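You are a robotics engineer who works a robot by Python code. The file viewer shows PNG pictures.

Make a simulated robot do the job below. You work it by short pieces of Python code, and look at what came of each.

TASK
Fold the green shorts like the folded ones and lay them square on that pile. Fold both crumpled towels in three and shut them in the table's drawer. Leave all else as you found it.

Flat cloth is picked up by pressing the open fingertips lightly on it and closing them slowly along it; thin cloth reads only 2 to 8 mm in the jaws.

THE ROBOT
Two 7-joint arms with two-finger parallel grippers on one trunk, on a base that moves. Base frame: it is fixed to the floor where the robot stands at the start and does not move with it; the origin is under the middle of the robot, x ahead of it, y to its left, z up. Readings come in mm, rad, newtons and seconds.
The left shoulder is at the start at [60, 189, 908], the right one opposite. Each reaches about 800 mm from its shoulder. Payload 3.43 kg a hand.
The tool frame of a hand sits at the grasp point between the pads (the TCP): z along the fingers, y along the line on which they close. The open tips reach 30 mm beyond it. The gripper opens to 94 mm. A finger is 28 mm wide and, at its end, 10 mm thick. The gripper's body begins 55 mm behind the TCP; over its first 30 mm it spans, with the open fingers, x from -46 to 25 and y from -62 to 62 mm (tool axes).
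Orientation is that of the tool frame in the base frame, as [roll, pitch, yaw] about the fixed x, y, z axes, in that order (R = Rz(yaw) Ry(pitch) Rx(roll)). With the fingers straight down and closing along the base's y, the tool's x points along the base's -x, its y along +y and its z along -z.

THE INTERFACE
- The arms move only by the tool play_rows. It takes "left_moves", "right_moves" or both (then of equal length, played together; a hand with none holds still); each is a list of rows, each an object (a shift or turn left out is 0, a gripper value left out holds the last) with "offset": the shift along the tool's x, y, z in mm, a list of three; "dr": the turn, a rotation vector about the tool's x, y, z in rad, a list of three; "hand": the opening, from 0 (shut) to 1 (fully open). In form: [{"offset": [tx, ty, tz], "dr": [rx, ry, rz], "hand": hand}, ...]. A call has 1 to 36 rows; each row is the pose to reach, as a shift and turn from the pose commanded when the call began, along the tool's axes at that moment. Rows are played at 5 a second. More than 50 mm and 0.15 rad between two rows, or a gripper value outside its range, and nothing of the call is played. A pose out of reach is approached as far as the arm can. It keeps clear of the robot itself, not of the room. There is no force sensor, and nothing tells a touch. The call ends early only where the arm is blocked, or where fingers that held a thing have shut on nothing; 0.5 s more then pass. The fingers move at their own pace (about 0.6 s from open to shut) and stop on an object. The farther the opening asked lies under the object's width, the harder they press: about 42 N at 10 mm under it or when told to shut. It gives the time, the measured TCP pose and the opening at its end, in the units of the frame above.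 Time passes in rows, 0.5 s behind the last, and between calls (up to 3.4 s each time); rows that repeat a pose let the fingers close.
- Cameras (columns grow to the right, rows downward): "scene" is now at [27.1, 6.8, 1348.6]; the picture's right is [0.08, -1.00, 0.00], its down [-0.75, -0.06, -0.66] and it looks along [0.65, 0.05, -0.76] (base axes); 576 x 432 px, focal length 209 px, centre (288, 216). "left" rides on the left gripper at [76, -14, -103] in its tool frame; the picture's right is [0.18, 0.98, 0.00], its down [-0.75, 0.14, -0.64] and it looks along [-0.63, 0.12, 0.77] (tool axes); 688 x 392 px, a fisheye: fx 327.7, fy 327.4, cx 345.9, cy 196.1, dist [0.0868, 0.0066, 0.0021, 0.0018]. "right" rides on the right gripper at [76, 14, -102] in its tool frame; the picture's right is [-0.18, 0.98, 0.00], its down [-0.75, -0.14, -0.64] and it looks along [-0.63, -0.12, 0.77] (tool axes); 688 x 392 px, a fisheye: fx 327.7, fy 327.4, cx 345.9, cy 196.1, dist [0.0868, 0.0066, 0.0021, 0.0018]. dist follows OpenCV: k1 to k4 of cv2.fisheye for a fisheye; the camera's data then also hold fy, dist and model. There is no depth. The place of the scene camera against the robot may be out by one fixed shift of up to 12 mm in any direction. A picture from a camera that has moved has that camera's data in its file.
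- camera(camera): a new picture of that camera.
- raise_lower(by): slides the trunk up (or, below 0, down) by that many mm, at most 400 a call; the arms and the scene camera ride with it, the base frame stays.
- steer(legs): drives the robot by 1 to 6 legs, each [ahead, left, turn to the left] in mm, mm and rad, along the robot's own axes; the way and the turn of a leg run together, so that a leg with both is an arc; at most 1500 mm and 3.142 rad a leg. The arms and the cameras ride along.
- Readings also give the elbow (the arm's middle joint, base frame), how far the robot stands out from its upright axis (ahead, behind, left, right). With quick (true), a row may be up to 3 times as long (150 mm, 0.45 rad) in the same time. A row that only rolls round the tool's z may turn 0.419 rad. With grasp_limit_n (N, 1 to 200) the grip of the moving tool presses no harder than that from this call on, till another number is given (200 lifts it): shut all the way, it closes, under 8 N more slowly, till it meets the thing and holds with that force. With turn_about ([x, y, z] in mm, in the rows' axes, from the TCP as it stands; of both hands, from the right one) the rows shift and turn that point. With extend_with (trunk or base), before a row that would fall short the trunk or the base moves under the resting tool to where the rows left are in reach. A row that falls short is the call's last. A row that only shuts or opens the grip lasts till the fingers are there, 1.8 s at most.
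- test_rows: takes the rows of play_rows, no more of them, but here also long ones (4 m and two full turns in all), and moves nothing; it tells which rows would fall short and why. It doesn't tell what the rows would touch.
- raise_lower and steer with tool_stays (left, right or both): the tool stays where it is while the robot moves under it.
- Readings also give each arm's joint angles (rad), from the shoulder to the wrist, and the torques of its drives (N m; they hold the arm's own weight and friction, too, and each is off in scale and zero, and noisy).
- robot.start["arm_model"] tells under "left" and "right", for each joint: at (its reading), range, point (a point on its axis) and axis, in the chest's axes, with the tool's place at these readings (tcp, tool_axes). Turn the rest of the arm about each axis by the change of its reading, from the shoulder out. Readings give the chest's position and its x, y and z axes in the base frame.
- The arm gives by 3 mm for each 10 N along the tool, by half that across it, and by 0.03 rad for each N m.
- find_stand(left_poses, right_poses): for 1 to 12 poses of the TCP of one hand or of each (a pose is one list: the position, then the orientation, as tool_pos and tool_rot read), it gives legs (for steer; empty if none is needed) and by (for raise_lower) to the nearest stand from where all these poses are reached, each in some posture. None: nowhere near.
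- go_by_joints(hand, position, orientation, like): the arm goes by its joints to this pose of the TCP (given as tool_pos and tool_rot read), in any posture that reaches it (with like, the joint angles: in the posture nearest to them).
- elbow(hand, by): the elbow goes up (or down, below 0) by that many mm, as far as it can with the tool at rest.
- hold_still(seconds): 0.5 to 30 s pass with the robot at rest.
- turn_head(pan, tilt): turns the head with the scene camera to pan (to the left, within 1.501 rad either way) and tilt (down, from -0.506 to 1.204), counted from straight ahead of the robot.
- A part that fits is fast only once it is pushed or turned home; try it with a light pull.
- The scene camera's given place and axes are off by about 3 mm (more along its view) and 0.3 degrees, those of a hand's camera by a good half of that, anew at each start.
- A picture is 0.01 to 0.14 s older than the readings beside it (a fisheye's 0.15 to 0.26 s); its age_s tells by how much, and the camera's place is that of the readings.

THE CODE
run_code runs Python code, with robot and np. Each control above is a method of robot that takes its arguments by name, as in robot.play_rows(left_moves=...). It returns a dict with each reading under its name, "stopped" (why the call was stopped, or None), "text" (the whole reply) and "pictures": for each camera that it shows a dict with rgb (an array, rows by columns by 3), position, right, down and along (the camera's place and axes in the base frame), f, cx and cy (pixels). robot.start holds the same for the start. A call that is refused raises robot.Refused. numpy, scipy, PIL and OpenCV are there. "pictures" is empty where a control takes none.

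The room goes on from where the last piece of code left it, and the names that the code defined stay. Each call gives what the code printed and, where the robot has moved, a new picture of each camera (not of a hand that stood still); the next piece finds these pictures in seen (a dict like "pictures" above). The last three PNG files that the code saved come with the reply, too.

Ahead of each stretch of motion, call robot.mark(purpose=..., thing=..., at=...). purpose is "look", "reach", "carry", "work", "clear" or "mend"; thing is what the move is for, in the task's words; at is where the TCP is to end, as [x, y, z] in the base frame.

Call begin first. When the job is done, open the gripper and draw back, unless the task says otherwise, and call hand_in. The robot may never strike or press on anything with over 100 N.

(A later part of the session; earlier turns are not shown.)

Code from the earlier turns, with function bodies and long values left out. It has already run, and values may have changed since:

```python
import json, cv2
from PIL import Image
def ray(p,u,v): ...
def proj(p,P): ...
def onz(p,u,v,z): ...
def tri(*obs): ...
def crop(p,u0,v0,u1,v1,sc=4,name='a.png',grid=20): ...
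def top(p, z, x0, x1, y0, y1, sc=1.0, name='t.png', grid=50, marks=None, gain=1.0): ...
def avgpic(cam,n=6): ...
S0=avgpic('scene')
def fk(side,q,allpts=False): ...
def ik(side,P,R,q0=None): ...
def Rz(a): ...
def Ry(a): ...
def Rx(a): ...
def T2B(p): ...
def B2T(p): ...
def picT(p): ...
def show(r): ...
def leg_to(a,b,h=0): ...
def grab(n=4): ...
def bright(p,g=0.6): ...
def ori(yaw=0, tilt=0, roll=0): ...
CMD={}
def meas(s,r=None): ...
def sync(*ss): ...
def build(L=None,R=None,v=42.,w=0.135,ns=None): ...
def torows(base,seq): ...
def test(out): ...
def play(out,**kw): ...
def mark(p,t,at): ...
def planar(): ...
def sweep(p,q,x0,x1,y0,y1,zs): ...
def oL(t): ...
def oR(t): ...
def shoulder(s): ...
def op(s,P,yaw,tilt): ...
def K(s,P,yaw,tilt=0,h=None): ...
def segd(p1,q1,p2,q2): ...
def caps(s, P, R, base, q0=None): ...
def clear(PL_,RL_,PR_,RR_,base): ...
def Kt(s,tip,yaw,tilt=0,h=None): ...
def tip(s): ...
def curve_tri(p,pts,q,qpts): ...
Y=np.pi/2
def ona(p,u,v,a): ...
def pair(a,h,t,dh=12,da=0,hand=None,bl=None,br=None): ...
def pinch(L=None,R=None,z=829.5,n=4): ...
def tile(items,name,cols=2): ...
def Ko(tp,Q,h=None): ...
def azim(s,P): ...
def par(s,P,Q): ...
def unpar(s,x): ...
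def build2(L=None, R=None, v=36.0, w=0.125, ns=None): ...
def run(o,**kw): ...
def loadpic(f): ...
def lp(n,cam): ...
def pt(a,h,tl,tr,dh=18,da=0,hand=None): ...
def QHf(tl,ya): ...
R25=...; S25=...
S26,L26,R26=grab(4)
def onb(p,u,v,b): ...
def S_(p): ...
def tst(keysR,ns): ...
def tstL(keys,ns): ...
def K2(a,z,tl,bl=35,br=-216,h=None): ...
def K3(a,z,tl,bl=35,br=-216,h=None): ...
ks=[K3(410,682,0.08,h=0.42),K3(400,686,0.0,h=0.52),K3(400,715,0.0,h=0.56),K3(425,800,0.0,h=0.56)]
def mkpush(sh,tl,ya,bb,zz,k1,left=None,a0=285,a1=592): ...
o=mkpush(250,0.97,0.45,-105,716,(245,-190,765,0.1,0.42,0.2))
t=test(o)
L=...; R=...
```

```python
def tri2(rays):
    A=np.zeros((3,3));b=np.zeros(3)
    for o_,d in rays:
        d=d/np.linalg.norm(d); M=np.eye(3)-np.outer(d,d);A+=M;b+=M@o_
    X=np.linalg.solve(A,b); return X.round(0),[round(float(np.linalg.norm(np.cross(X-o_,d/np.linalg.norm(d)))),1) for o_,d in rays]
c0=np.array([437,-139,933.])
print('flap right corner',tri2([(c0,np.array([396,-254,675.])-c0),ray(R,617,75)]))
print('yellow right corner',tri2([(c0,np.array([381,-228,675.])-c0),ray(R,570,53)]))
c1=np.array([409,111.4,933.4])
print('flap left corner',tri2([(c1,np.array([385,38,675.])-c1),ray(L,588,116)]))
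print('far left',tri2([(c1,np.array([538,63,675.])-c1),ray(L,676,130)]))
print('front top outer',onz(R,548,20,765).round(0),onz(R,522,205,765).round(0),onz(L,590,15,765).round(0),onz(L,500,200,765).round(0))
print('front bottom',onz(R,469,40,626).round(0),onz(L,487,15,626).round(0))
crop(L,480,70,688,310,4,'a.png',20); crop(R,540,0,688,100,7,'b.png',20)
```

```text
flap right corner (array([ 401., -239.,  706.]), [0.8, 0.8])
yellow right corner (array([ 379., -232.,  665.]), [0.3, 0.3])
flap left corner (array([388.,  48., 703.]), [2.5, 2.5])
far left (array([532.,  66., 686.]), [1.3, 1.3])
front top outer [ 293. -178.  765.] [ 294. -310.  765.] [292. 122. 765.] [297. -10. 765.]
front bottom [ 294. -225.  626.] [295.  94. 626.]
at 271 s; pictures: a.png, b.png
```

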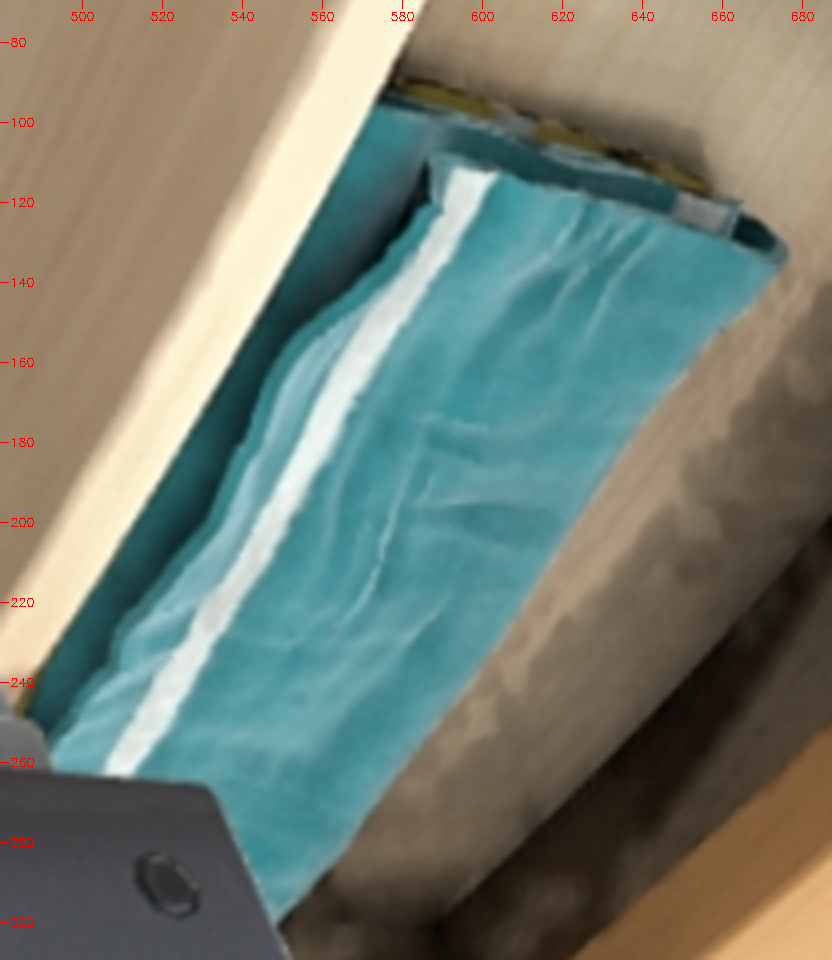

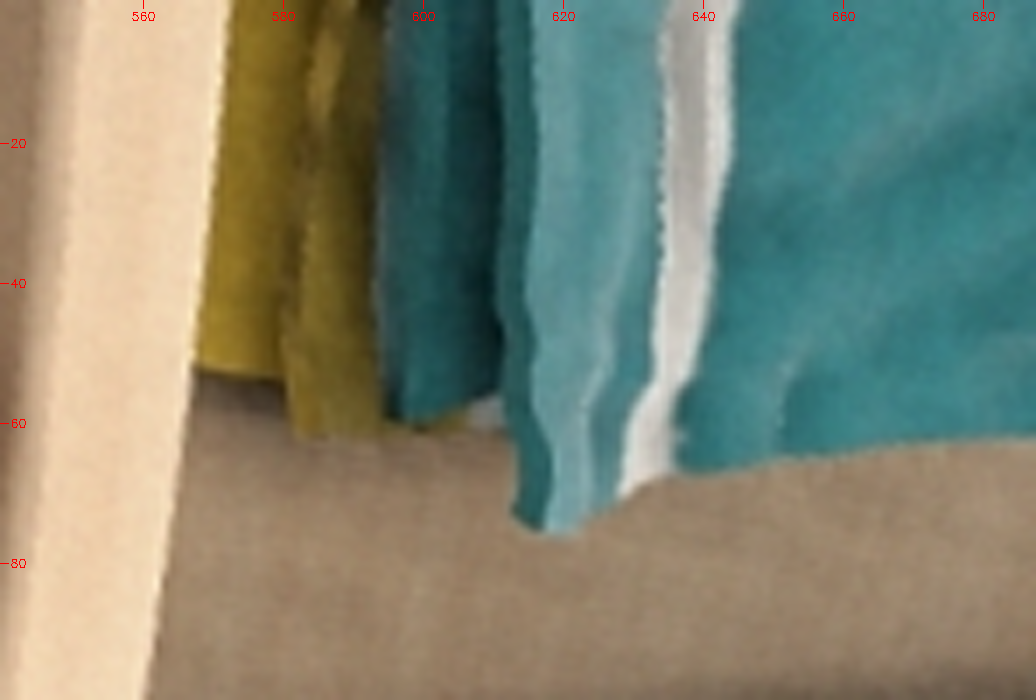

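```python
Qc=QHf(0.97,0.45)
o1=build2(R=[([235,-190,768],-Y+0.1,0.42,0.2,0.25),Ko([276,-100,716],Qc,0.0),Ko([300,-100,716],Qc,0.0),Ko([540,-100,716],Qc,0.0),Ko([568,-100,716],Qc,0.0)],ns=[3,4,2,10,3],v=42,w=0.135)
for (P,Q,h) in o1['right']:
    c=[P+Q@np.array([x,y,z]) for x in(-46,25) for y in(-62,62) for z in(-55,-85)]
    f=[P+Q@np.array([x,y*(h*47+10),30]) for x in(-14,14) for y in(-1,1)]
    print((P+30*Q[:,2]).round(0),'finger max a',round(max(p[0] for p in f)),'min z',round(min(p[2] for p in f)),'body max a',round(max(p[0] for p in c)),'min z',round(min(p[2] for p in c)),clear(*CMD['left'],P,Q,(-73,-88,0,1111))[0])
t=test(o1)
if 'every row' in t['text']:
    mark('work','drawer',o1['right'][-1][0])
    r=play(o1)
    print('tip',tip('right').round(1))
```

```text
[ 195. -211.  793.] finger max a 228 min z 789 body max a 251 min z 867 115
[ 210. -206.  785.] finger max a 240 min z 777 body max a 262 min z 848 123
[ 224. -198.  776.] finger max a 250 min z 766 body max a 270 min z 828 128
[ 235. -190.  768.] finger max a 258 min z 756 body max a 275 min z 810 129
[ 243. -177.  758.] finger max a 264 min z 745 body max a 275 min z 789 123
[ 250. -159.  747.] finger max a 269 min z 733 body max a 271 min z 765 113
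[ 256. -138.  736.] finger max a 272 min z 721 body max a 265 min z 740 105
[ 261. -119.  726.] finger max a 275 min z 712 body max a 261 min z 718 96
[ 268. -105.  719.] finger max a 280 min z 705 body max a 260 min z 703 73
[ 276. -100.  716.] finger max a 287 min z 704 body max a 264 min z 697 66
[ 287. -100.  716.] finger max a 297 min z 704 body max a 275 min z 697 74
[ 300. -100.  716.] finger max a 311 min z 704 body max a 288 min z 697 79
[ 318. -100.  716.] finger max a 328 min z 704 body max a 306 min z 697 79
[ 340. -100.  716.] finger max a 351 min z 704 body max a 328 min z 697 83
[ 366. -100.  716.] finger max a 376 min z 704 body max a 354 min z 697 92
[ 394. -100.  716.] finger max a 405 min z 704 body max a 382 min z 697 106
[ 423. -100.  716.] finger max a 434 min z 704 body max a 411 min z 697 117
[ 452. -100.  716.] finger max a 462 min z 704 body max a 440 min z 697 131
[ 479. -100.  716.] finger max a 490 min z 704 body max a 467 min z 697 148
[ 504. -100.  716.] finger max a 515 min z 704 body max a 492 min z 697 155
[ 525. -100.  716.] finger max a 535 min z 704 body max a 513 min z 697 159
[ 540. -100.  716.] finger max a 551 min z 704 body max a 528 min z 697 162
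[ 551. -100.  716.] finger max a 562 min z 704 body max a 540 min z 697 163
[ 561. -100.  716.] finger max a 572 min z 704 body max a 549 min z 697 165
[ 568. -100.  716.] finger max a 579 min z 704 body max a 556 min z 697 166
rows 25 every row is in reach
right at [ 540.8 -111.5  728.7] err [-4.9  1.5 -2.6] rerr [-0.003  0.014  0.011] gap 0.0 tq [4.09, -18.31, -13.31, -7.52, 1.77, -1.69, -0.09] q [-0.176, 1.318, 0.447, 1.1, -0.454, -0.768, 2.007]
t 276.4 rows 25 chest 1111.0
tip [562.7 -98.3 713.1]
at 276 s; pictures: scene, right
```

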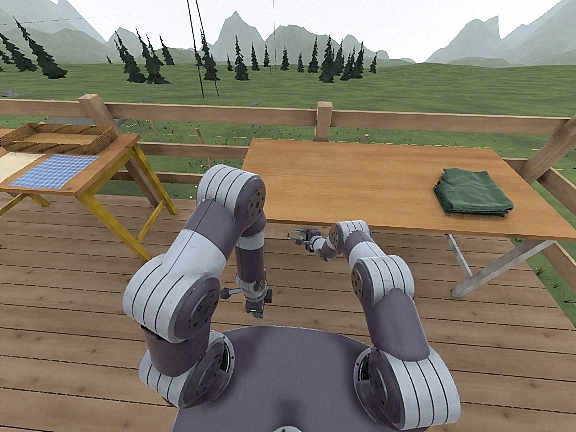

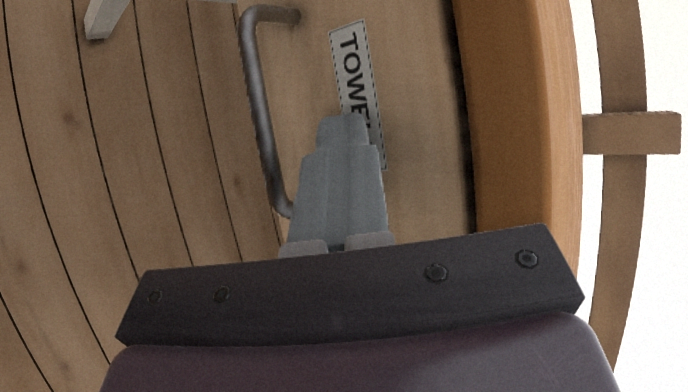

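```python
t0=tip('right')
o=build(R=[Ko([581,-100,716],Qc,0.0)],ns=[3]); r=play(o)
print('tip',tip('right').round(1),'moved',(tip('right')-t0).round(1))
```

```text
right at [ 543.8 -111.9  728.9] err [-15.    1.1  -2.4] rerr [-0.003  0.019  0.015] gap 0.0 tq [8.98, -23.87, -18.86, -12.26, 3.37, -2.43, -0.08] q [-0.171, 1.339, 0.424, 1.077, -0.482, -0.74, 2.033]
t 277.3 rows 3 chest 1110.9
tip [565.5 -98.6 713.2] moved [ 2.8 -0.3  0.1]
at 277 s; pictures: scene, right
```

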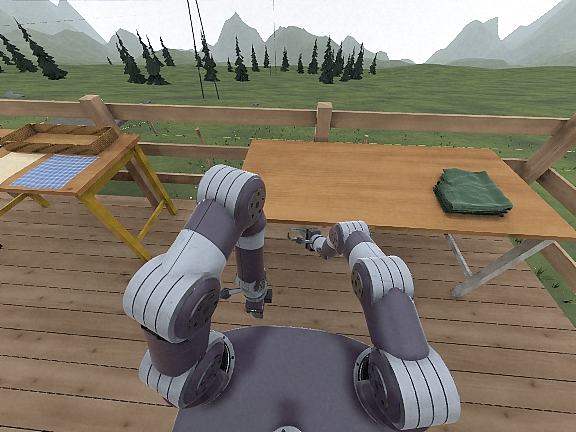

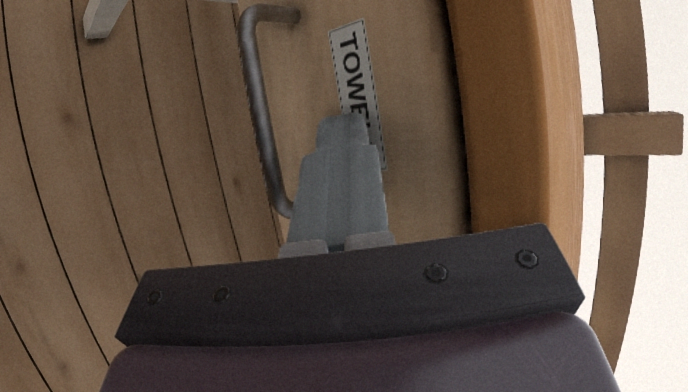

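```python
R1=picT(avgpic('right',2))
mark('clear','drawer',[420,-150,745])
o=build2(R=[Ko([548,-100,716],Qc,0.0),Ko([450,-135,728],QHf(0.93,0.45),0.6)],ns=[2,4],v=36); r=run(o)
S,L,R=grab(6)
Image.fromarray(R['rgb']).resize((1376,784)).save('a.png'); Image.fromarray(R1['rgb']).resize((1376,784)).save('b.png')
crop(S,215,200,375,270,7,'c.png',10)
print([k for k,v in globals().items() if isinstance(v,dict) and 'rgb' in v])
```

```text
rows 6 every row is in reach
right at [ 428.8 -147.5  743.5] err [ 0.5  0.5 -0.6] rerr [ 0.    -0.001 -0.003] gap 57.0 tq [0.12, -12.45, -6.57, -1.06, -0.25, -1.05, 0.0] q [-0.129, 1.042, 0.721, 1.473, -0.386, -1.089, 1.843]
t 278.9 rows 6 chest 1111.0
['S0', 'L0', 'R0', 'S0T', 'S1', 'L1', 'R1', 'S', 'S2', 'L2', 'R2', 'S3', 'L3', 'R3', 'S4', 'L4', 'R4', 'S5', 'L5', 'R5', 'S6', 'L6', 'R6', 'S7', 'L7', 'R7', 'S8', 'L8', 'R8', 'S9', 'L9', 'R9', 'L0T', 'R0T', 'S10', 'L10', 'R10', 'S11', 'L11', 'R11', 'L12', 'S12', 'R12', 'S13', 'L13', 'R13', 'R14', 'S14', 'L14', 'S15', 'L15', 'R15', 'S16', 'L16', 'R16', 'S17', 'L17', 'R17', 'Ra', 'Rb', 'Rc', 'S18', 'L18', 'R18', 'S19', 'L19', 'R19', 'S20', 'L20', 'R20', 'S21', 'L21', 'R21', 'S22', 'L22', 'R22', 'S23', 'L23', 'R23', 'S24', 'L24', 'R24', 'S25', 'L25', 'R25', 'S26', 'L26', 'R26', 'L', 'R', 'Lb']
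at 279 s; pictures: scene, right, left, a.png, b.png, c.png
```

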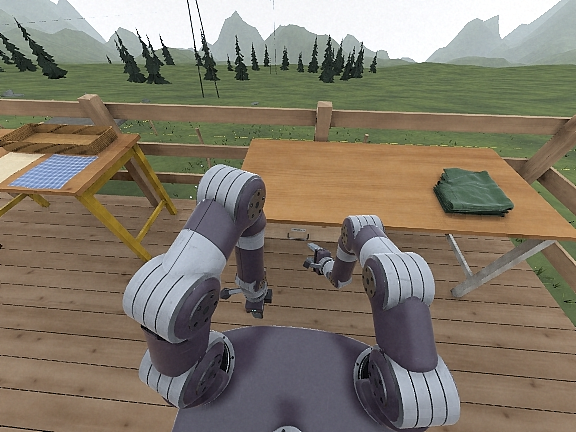

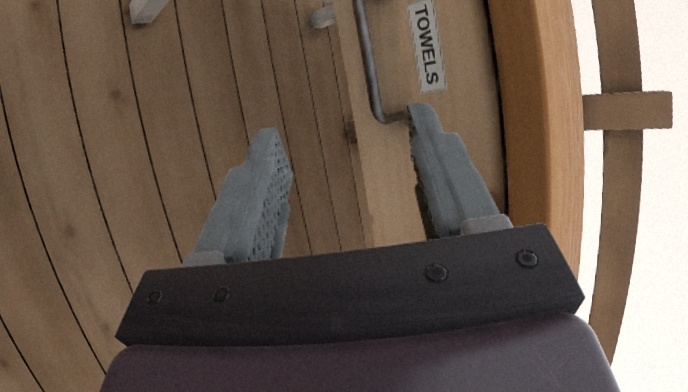

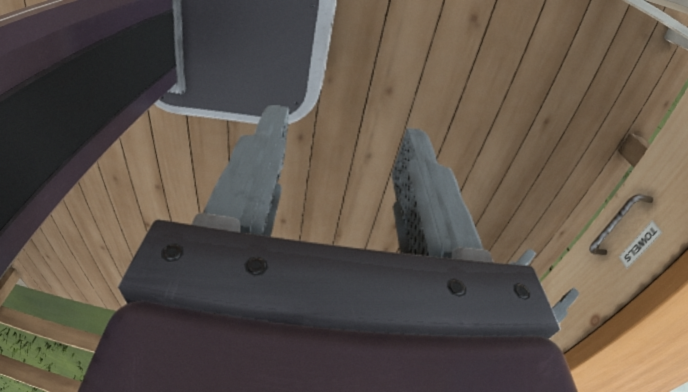

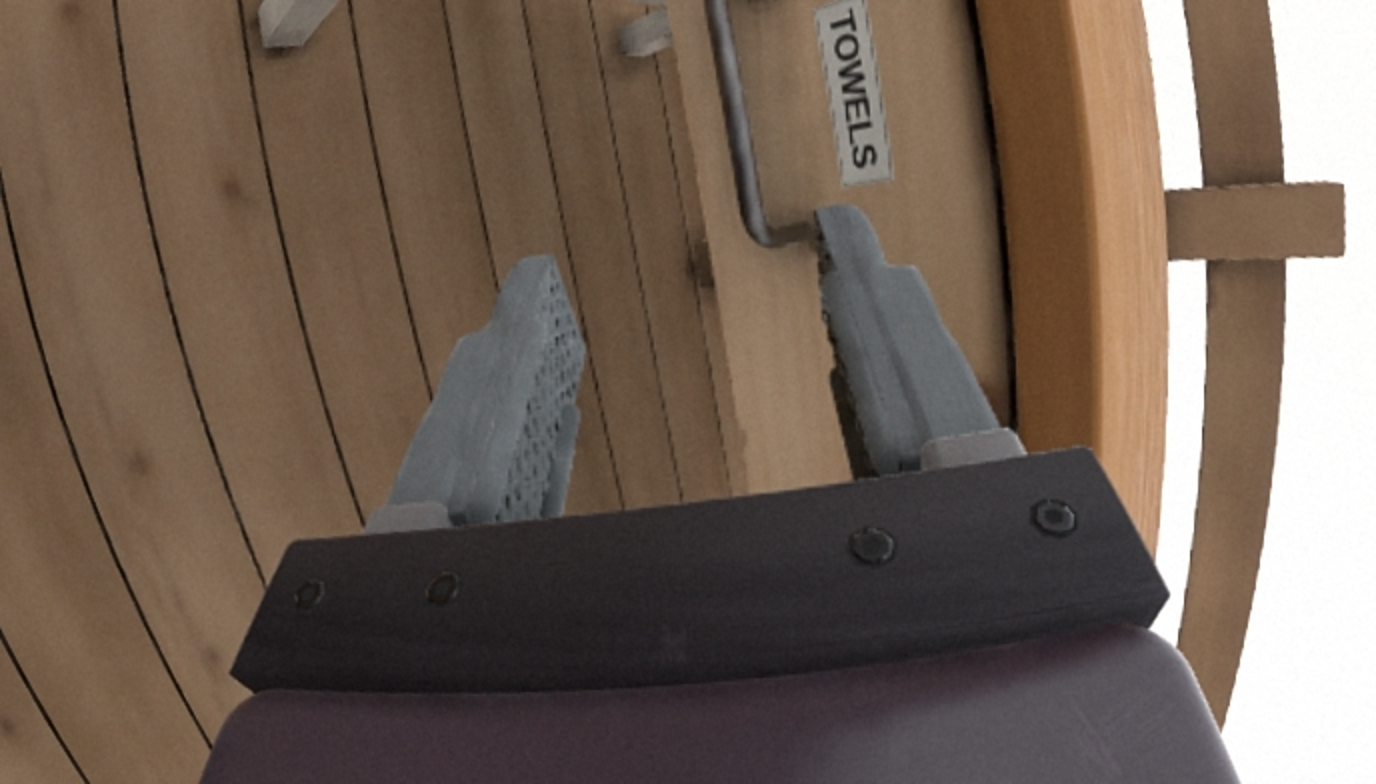

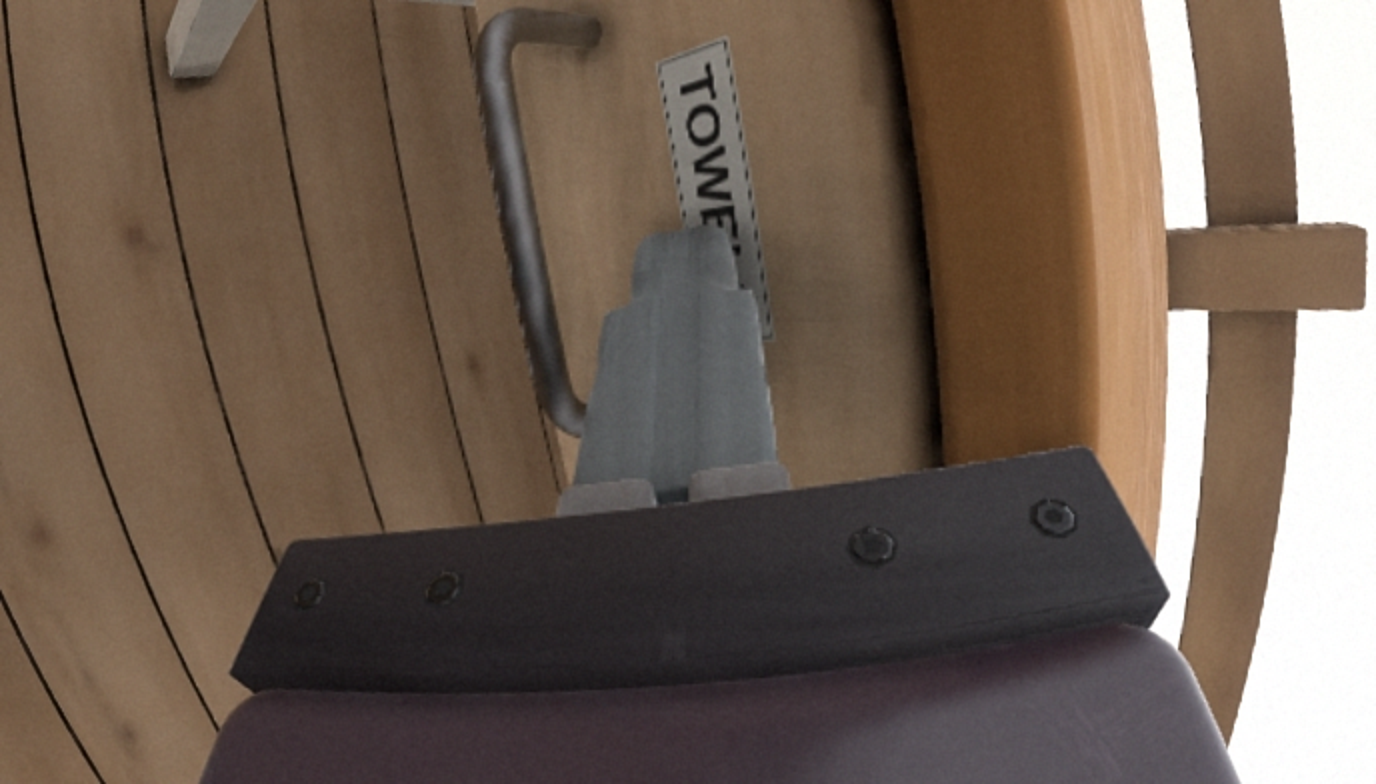

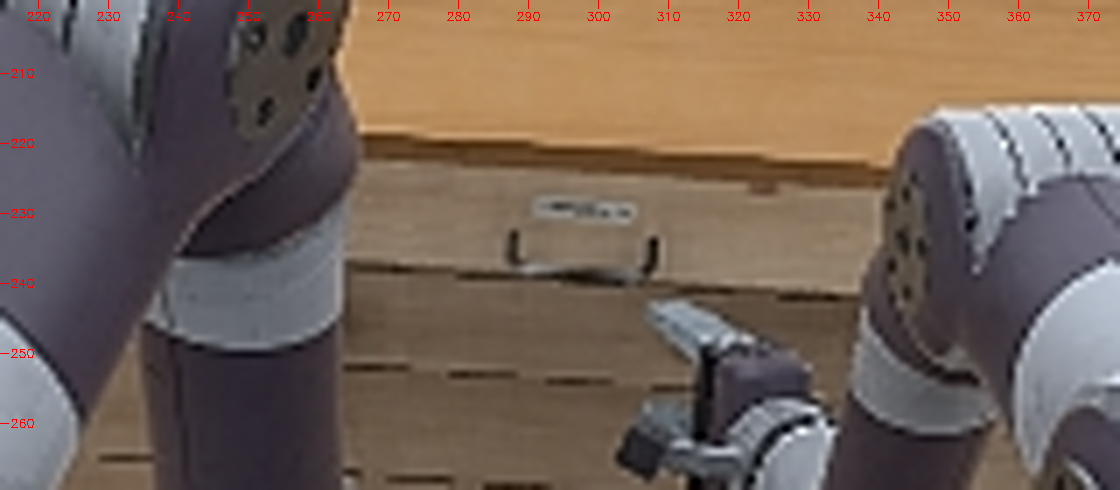

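```python
for n in['R24','R25','R26','S25','S26']: print(n,np.round(globals()[n]['position']))
print(np.round(R['position']),np.round(R1['position']),np.round(S['position']))
Image.fromarray(R26['rgb']).resize((1376,784)).save('a.png'); Image.fromarray(R25['rgb']).resize((1376,784)).save('b.png')
crop(S26,215,200,375,270,7,'c.png',10)
```

```text
R24 [213.   8. 892.]
R25 [396. -90. 803.]
R26 [255. -62. 771.]
S25 [ -13.  -75. 1549.]
S26 [ -14.  -76. 1549.]
[ 337. -122.  830.] [450. -88. 814.] [ -47.  -80. 1552.]
at 279 s; pictures: a.png, b.png, c.png
```

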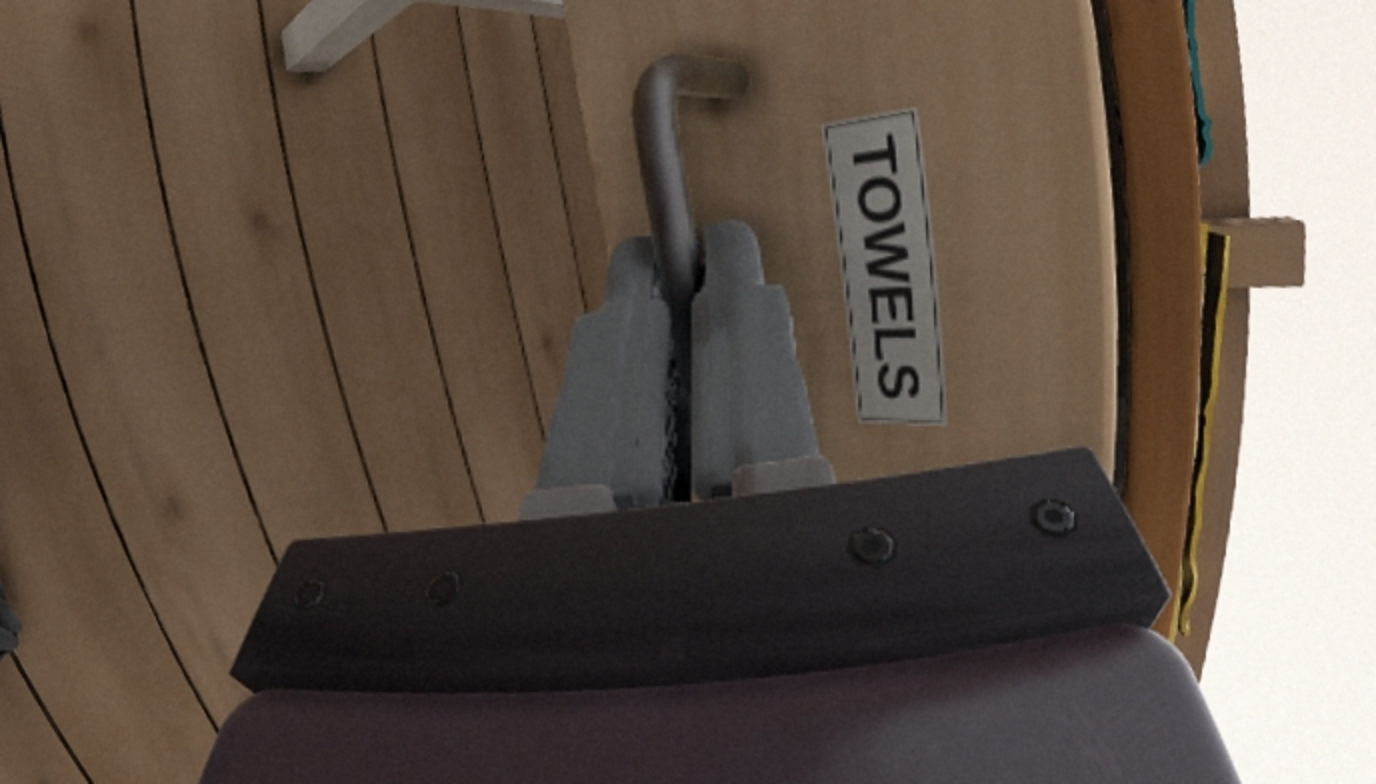

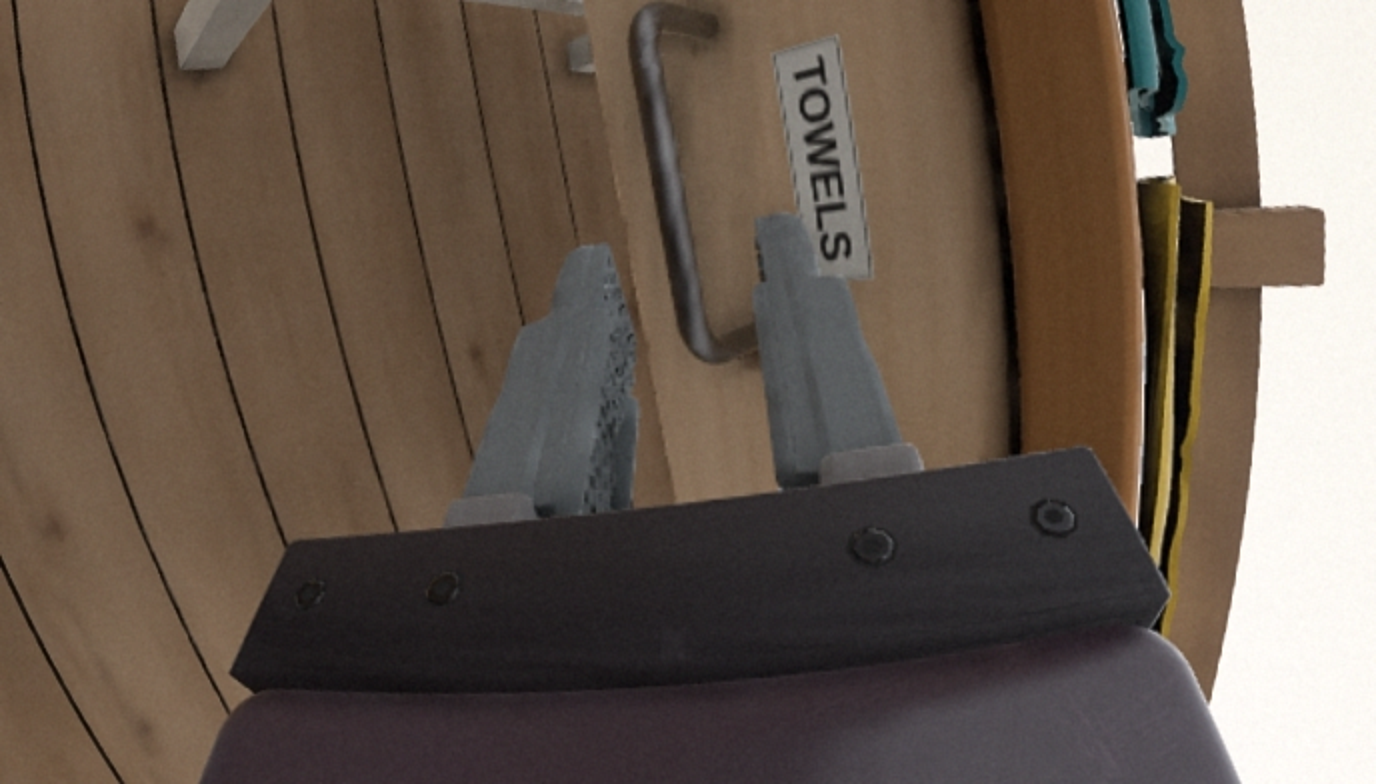

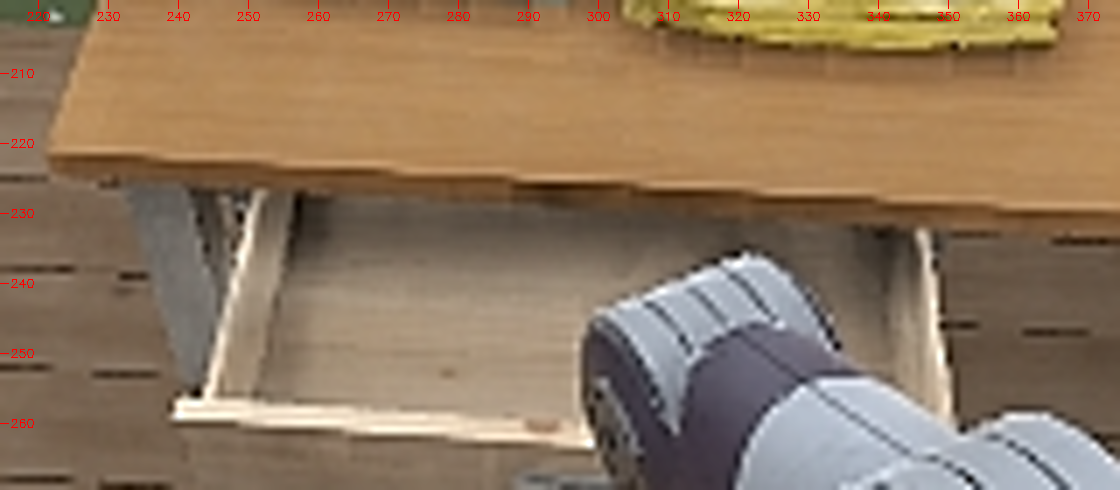

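```python
X,e=tri((R,443/1,  89.5),(R1,387,167)); print('label corner now',X,e)
zl=X[2]
print('label corner before',onz(R25,436.5,139,zl).round(1),'now',onz(R,446,90,zl).round(1),onz(R1,387,167,zl).round(1))
def edge(p,v,u0,u1):
    g=p['rgb'][v-3:v+4,u0:u1].astype(float).mean((0,2)); i=g.argmin()
    j=i+np.argmax(np.diff(g[i:i+10]))+0.5
    return u0+j
for nm,p,v,u0,u1 in[('before',R25,139,495,520),('now R',R,90,490,515),('now R1',R1,167,455,482)]:
    u=edge(p,v,u0,u1); print(nm,u,onz(p,u,v,771).round(1))
top(S25,830,600,1100,-1150,-700,1.6,'a.png'); top(S,830,600,1100,-1150,-700,1.6,'b.png')
im=np.hstack([cv2.resize(S0['rgb'],(864,648)),cv2.resize(S['rgb'],(864,648))]); Image.fromarray(im).save('c.png')
```

```text
label corner now [ 587.4 -113.3  718.5] [1.5, 1.5]
label corner before [ 601.3 -113.9  718.5] now [ 590.4 -112.9  718.5] [ 589.4 -114.6  718.5]
before 506.5 [ 566.5 -112.2  771. ]
now R 500.5 [ 559.4 -119.   771. ]
now R1 466.5 [ 564.  -110.2  771. ]
at 279 s; pictures: a.png, b.png, c.png
```

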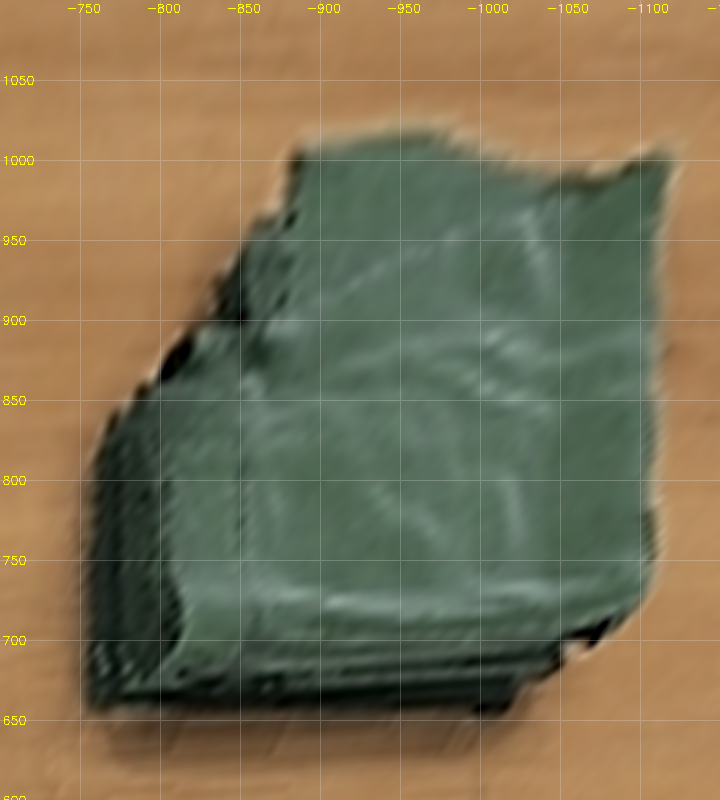

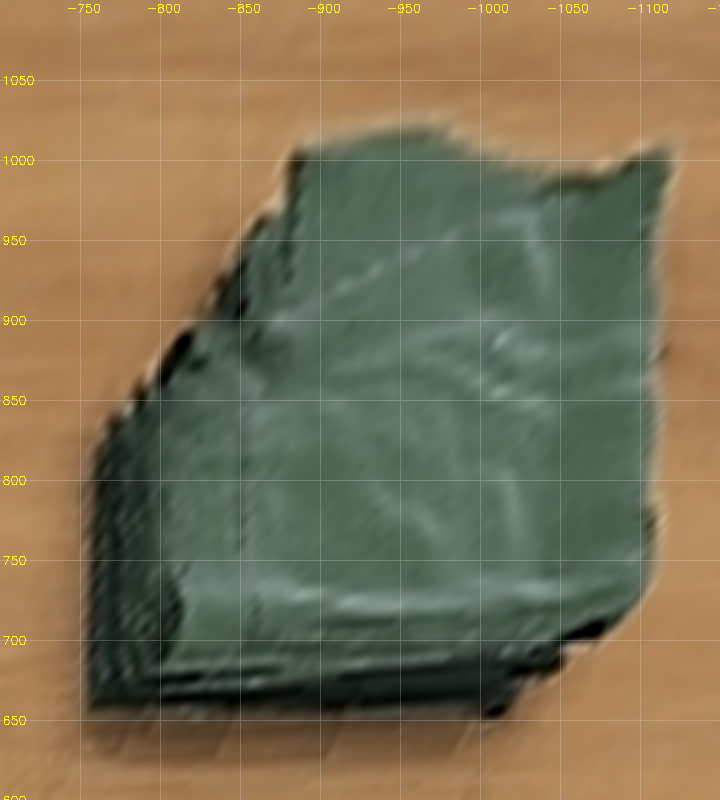

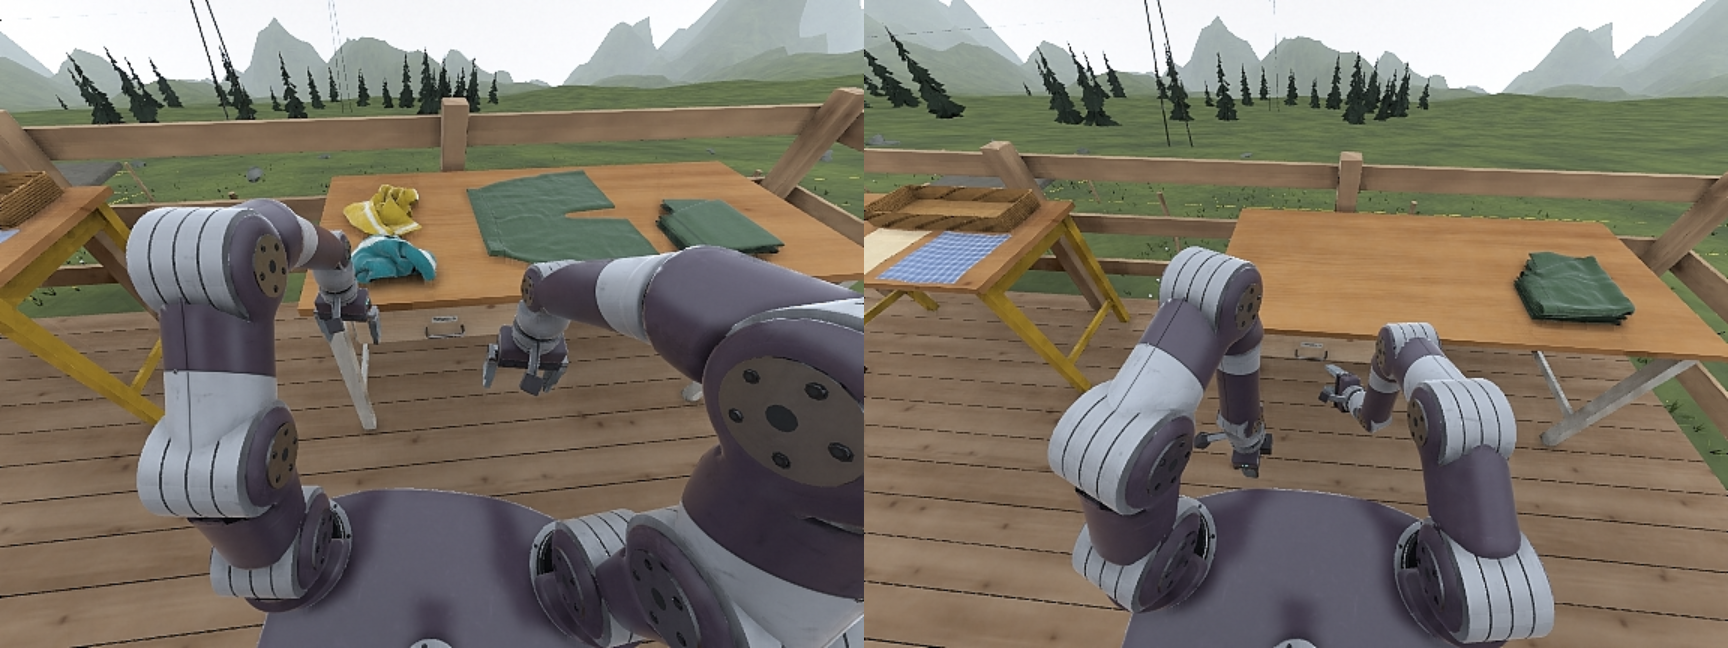

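```python
S=picT(avgpic('scene',12))
ims=[]
for n in['S22','S23','S24','S25','S']:
    p=globals()[n]; c=top(p,718,500,680,-180,20,2.0,None,0); ims.append(c); print(n,np.round(p['position']))
Image.fromarray(np.hstack(ims)).save('a.png')
def prof(p,z,a0,a1,b0,b1):
    A=np.arange(a0,a1,0.25); B=np.arange(b0,b1,1.0); AA,BB=np.meshgrid(A,B,indexing='ij')
    uv=proj(p,np.stack([AA,BB,np.full_like(AA,z)],-1)).astype(np.float32)
    return A,cv2.remap(p['rgb'].astype(np.float32),uv[...,0],uv[...,1],cv2.INTER_LINEAR).mean(1)
for n in['S22','S23','S24','S25','S']:
    p=globals()[n]
    A,g=prof(p,800.5,560,600,-110,-40); d=np.gradient(g.mean(1)); w=np.clip(d-0.5*d.max(),0,None); ae=(A*w).sum()/w.sum()
    A,g=prof(p,718,560,625,-105,-45); s=g[:,2]/g[:,0]; w=np.clip(s-(np.median(s)+0.4*(s.max()-np.median(s))),0,None); al=(A*w).sum()/w.sum()
    print(n,'edge',round(ae,1),'label',round(al,1),'diff',round(al-ae,1))
```

```text
S22 [ 520.  -81. 1718.]
S23 [ 518.  -80. 1719.]
S24 [ -14.  -74. 1549.]
S25 [ -13.  -75. 1549.]
S [ -47.  -80. 1552.]
S22 edge 561.0 label 597.5 diff 36.5
S23 edge 581.2 label 580.7 diff -0.5
S24 edge 572.6 label 597.9 diff 25.4
S25 edge 579.1 label 588.4 diff 9.3
S edge 579.0 label 588.8 diff 9.8
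at 279 s; pictures: a.png
```

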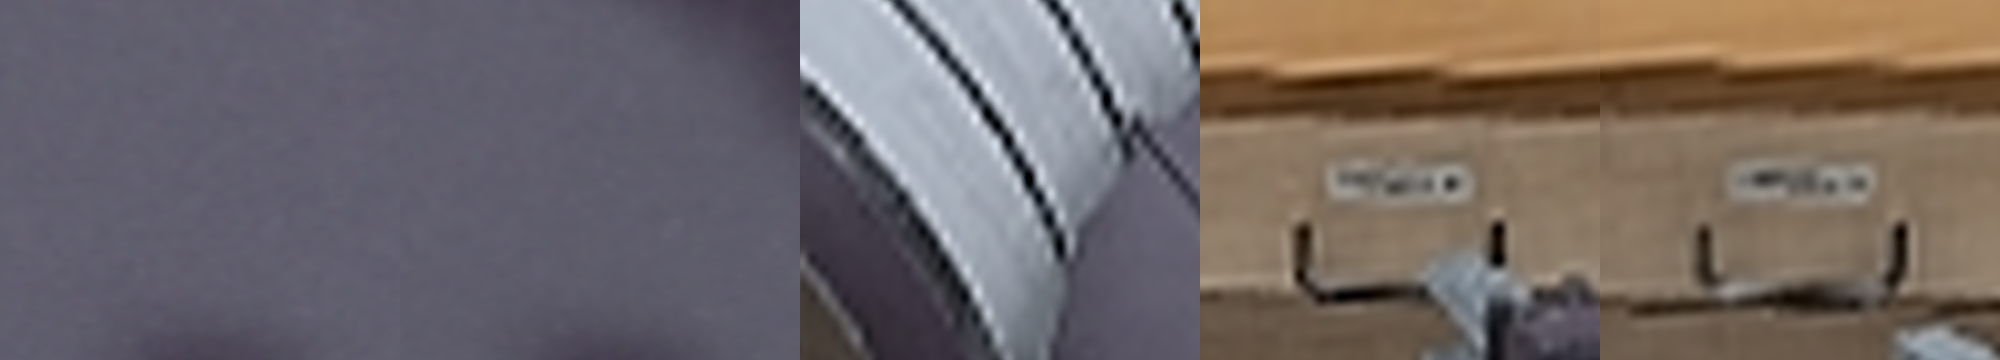

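Request:
hand_in()

```text
Handed in.
```

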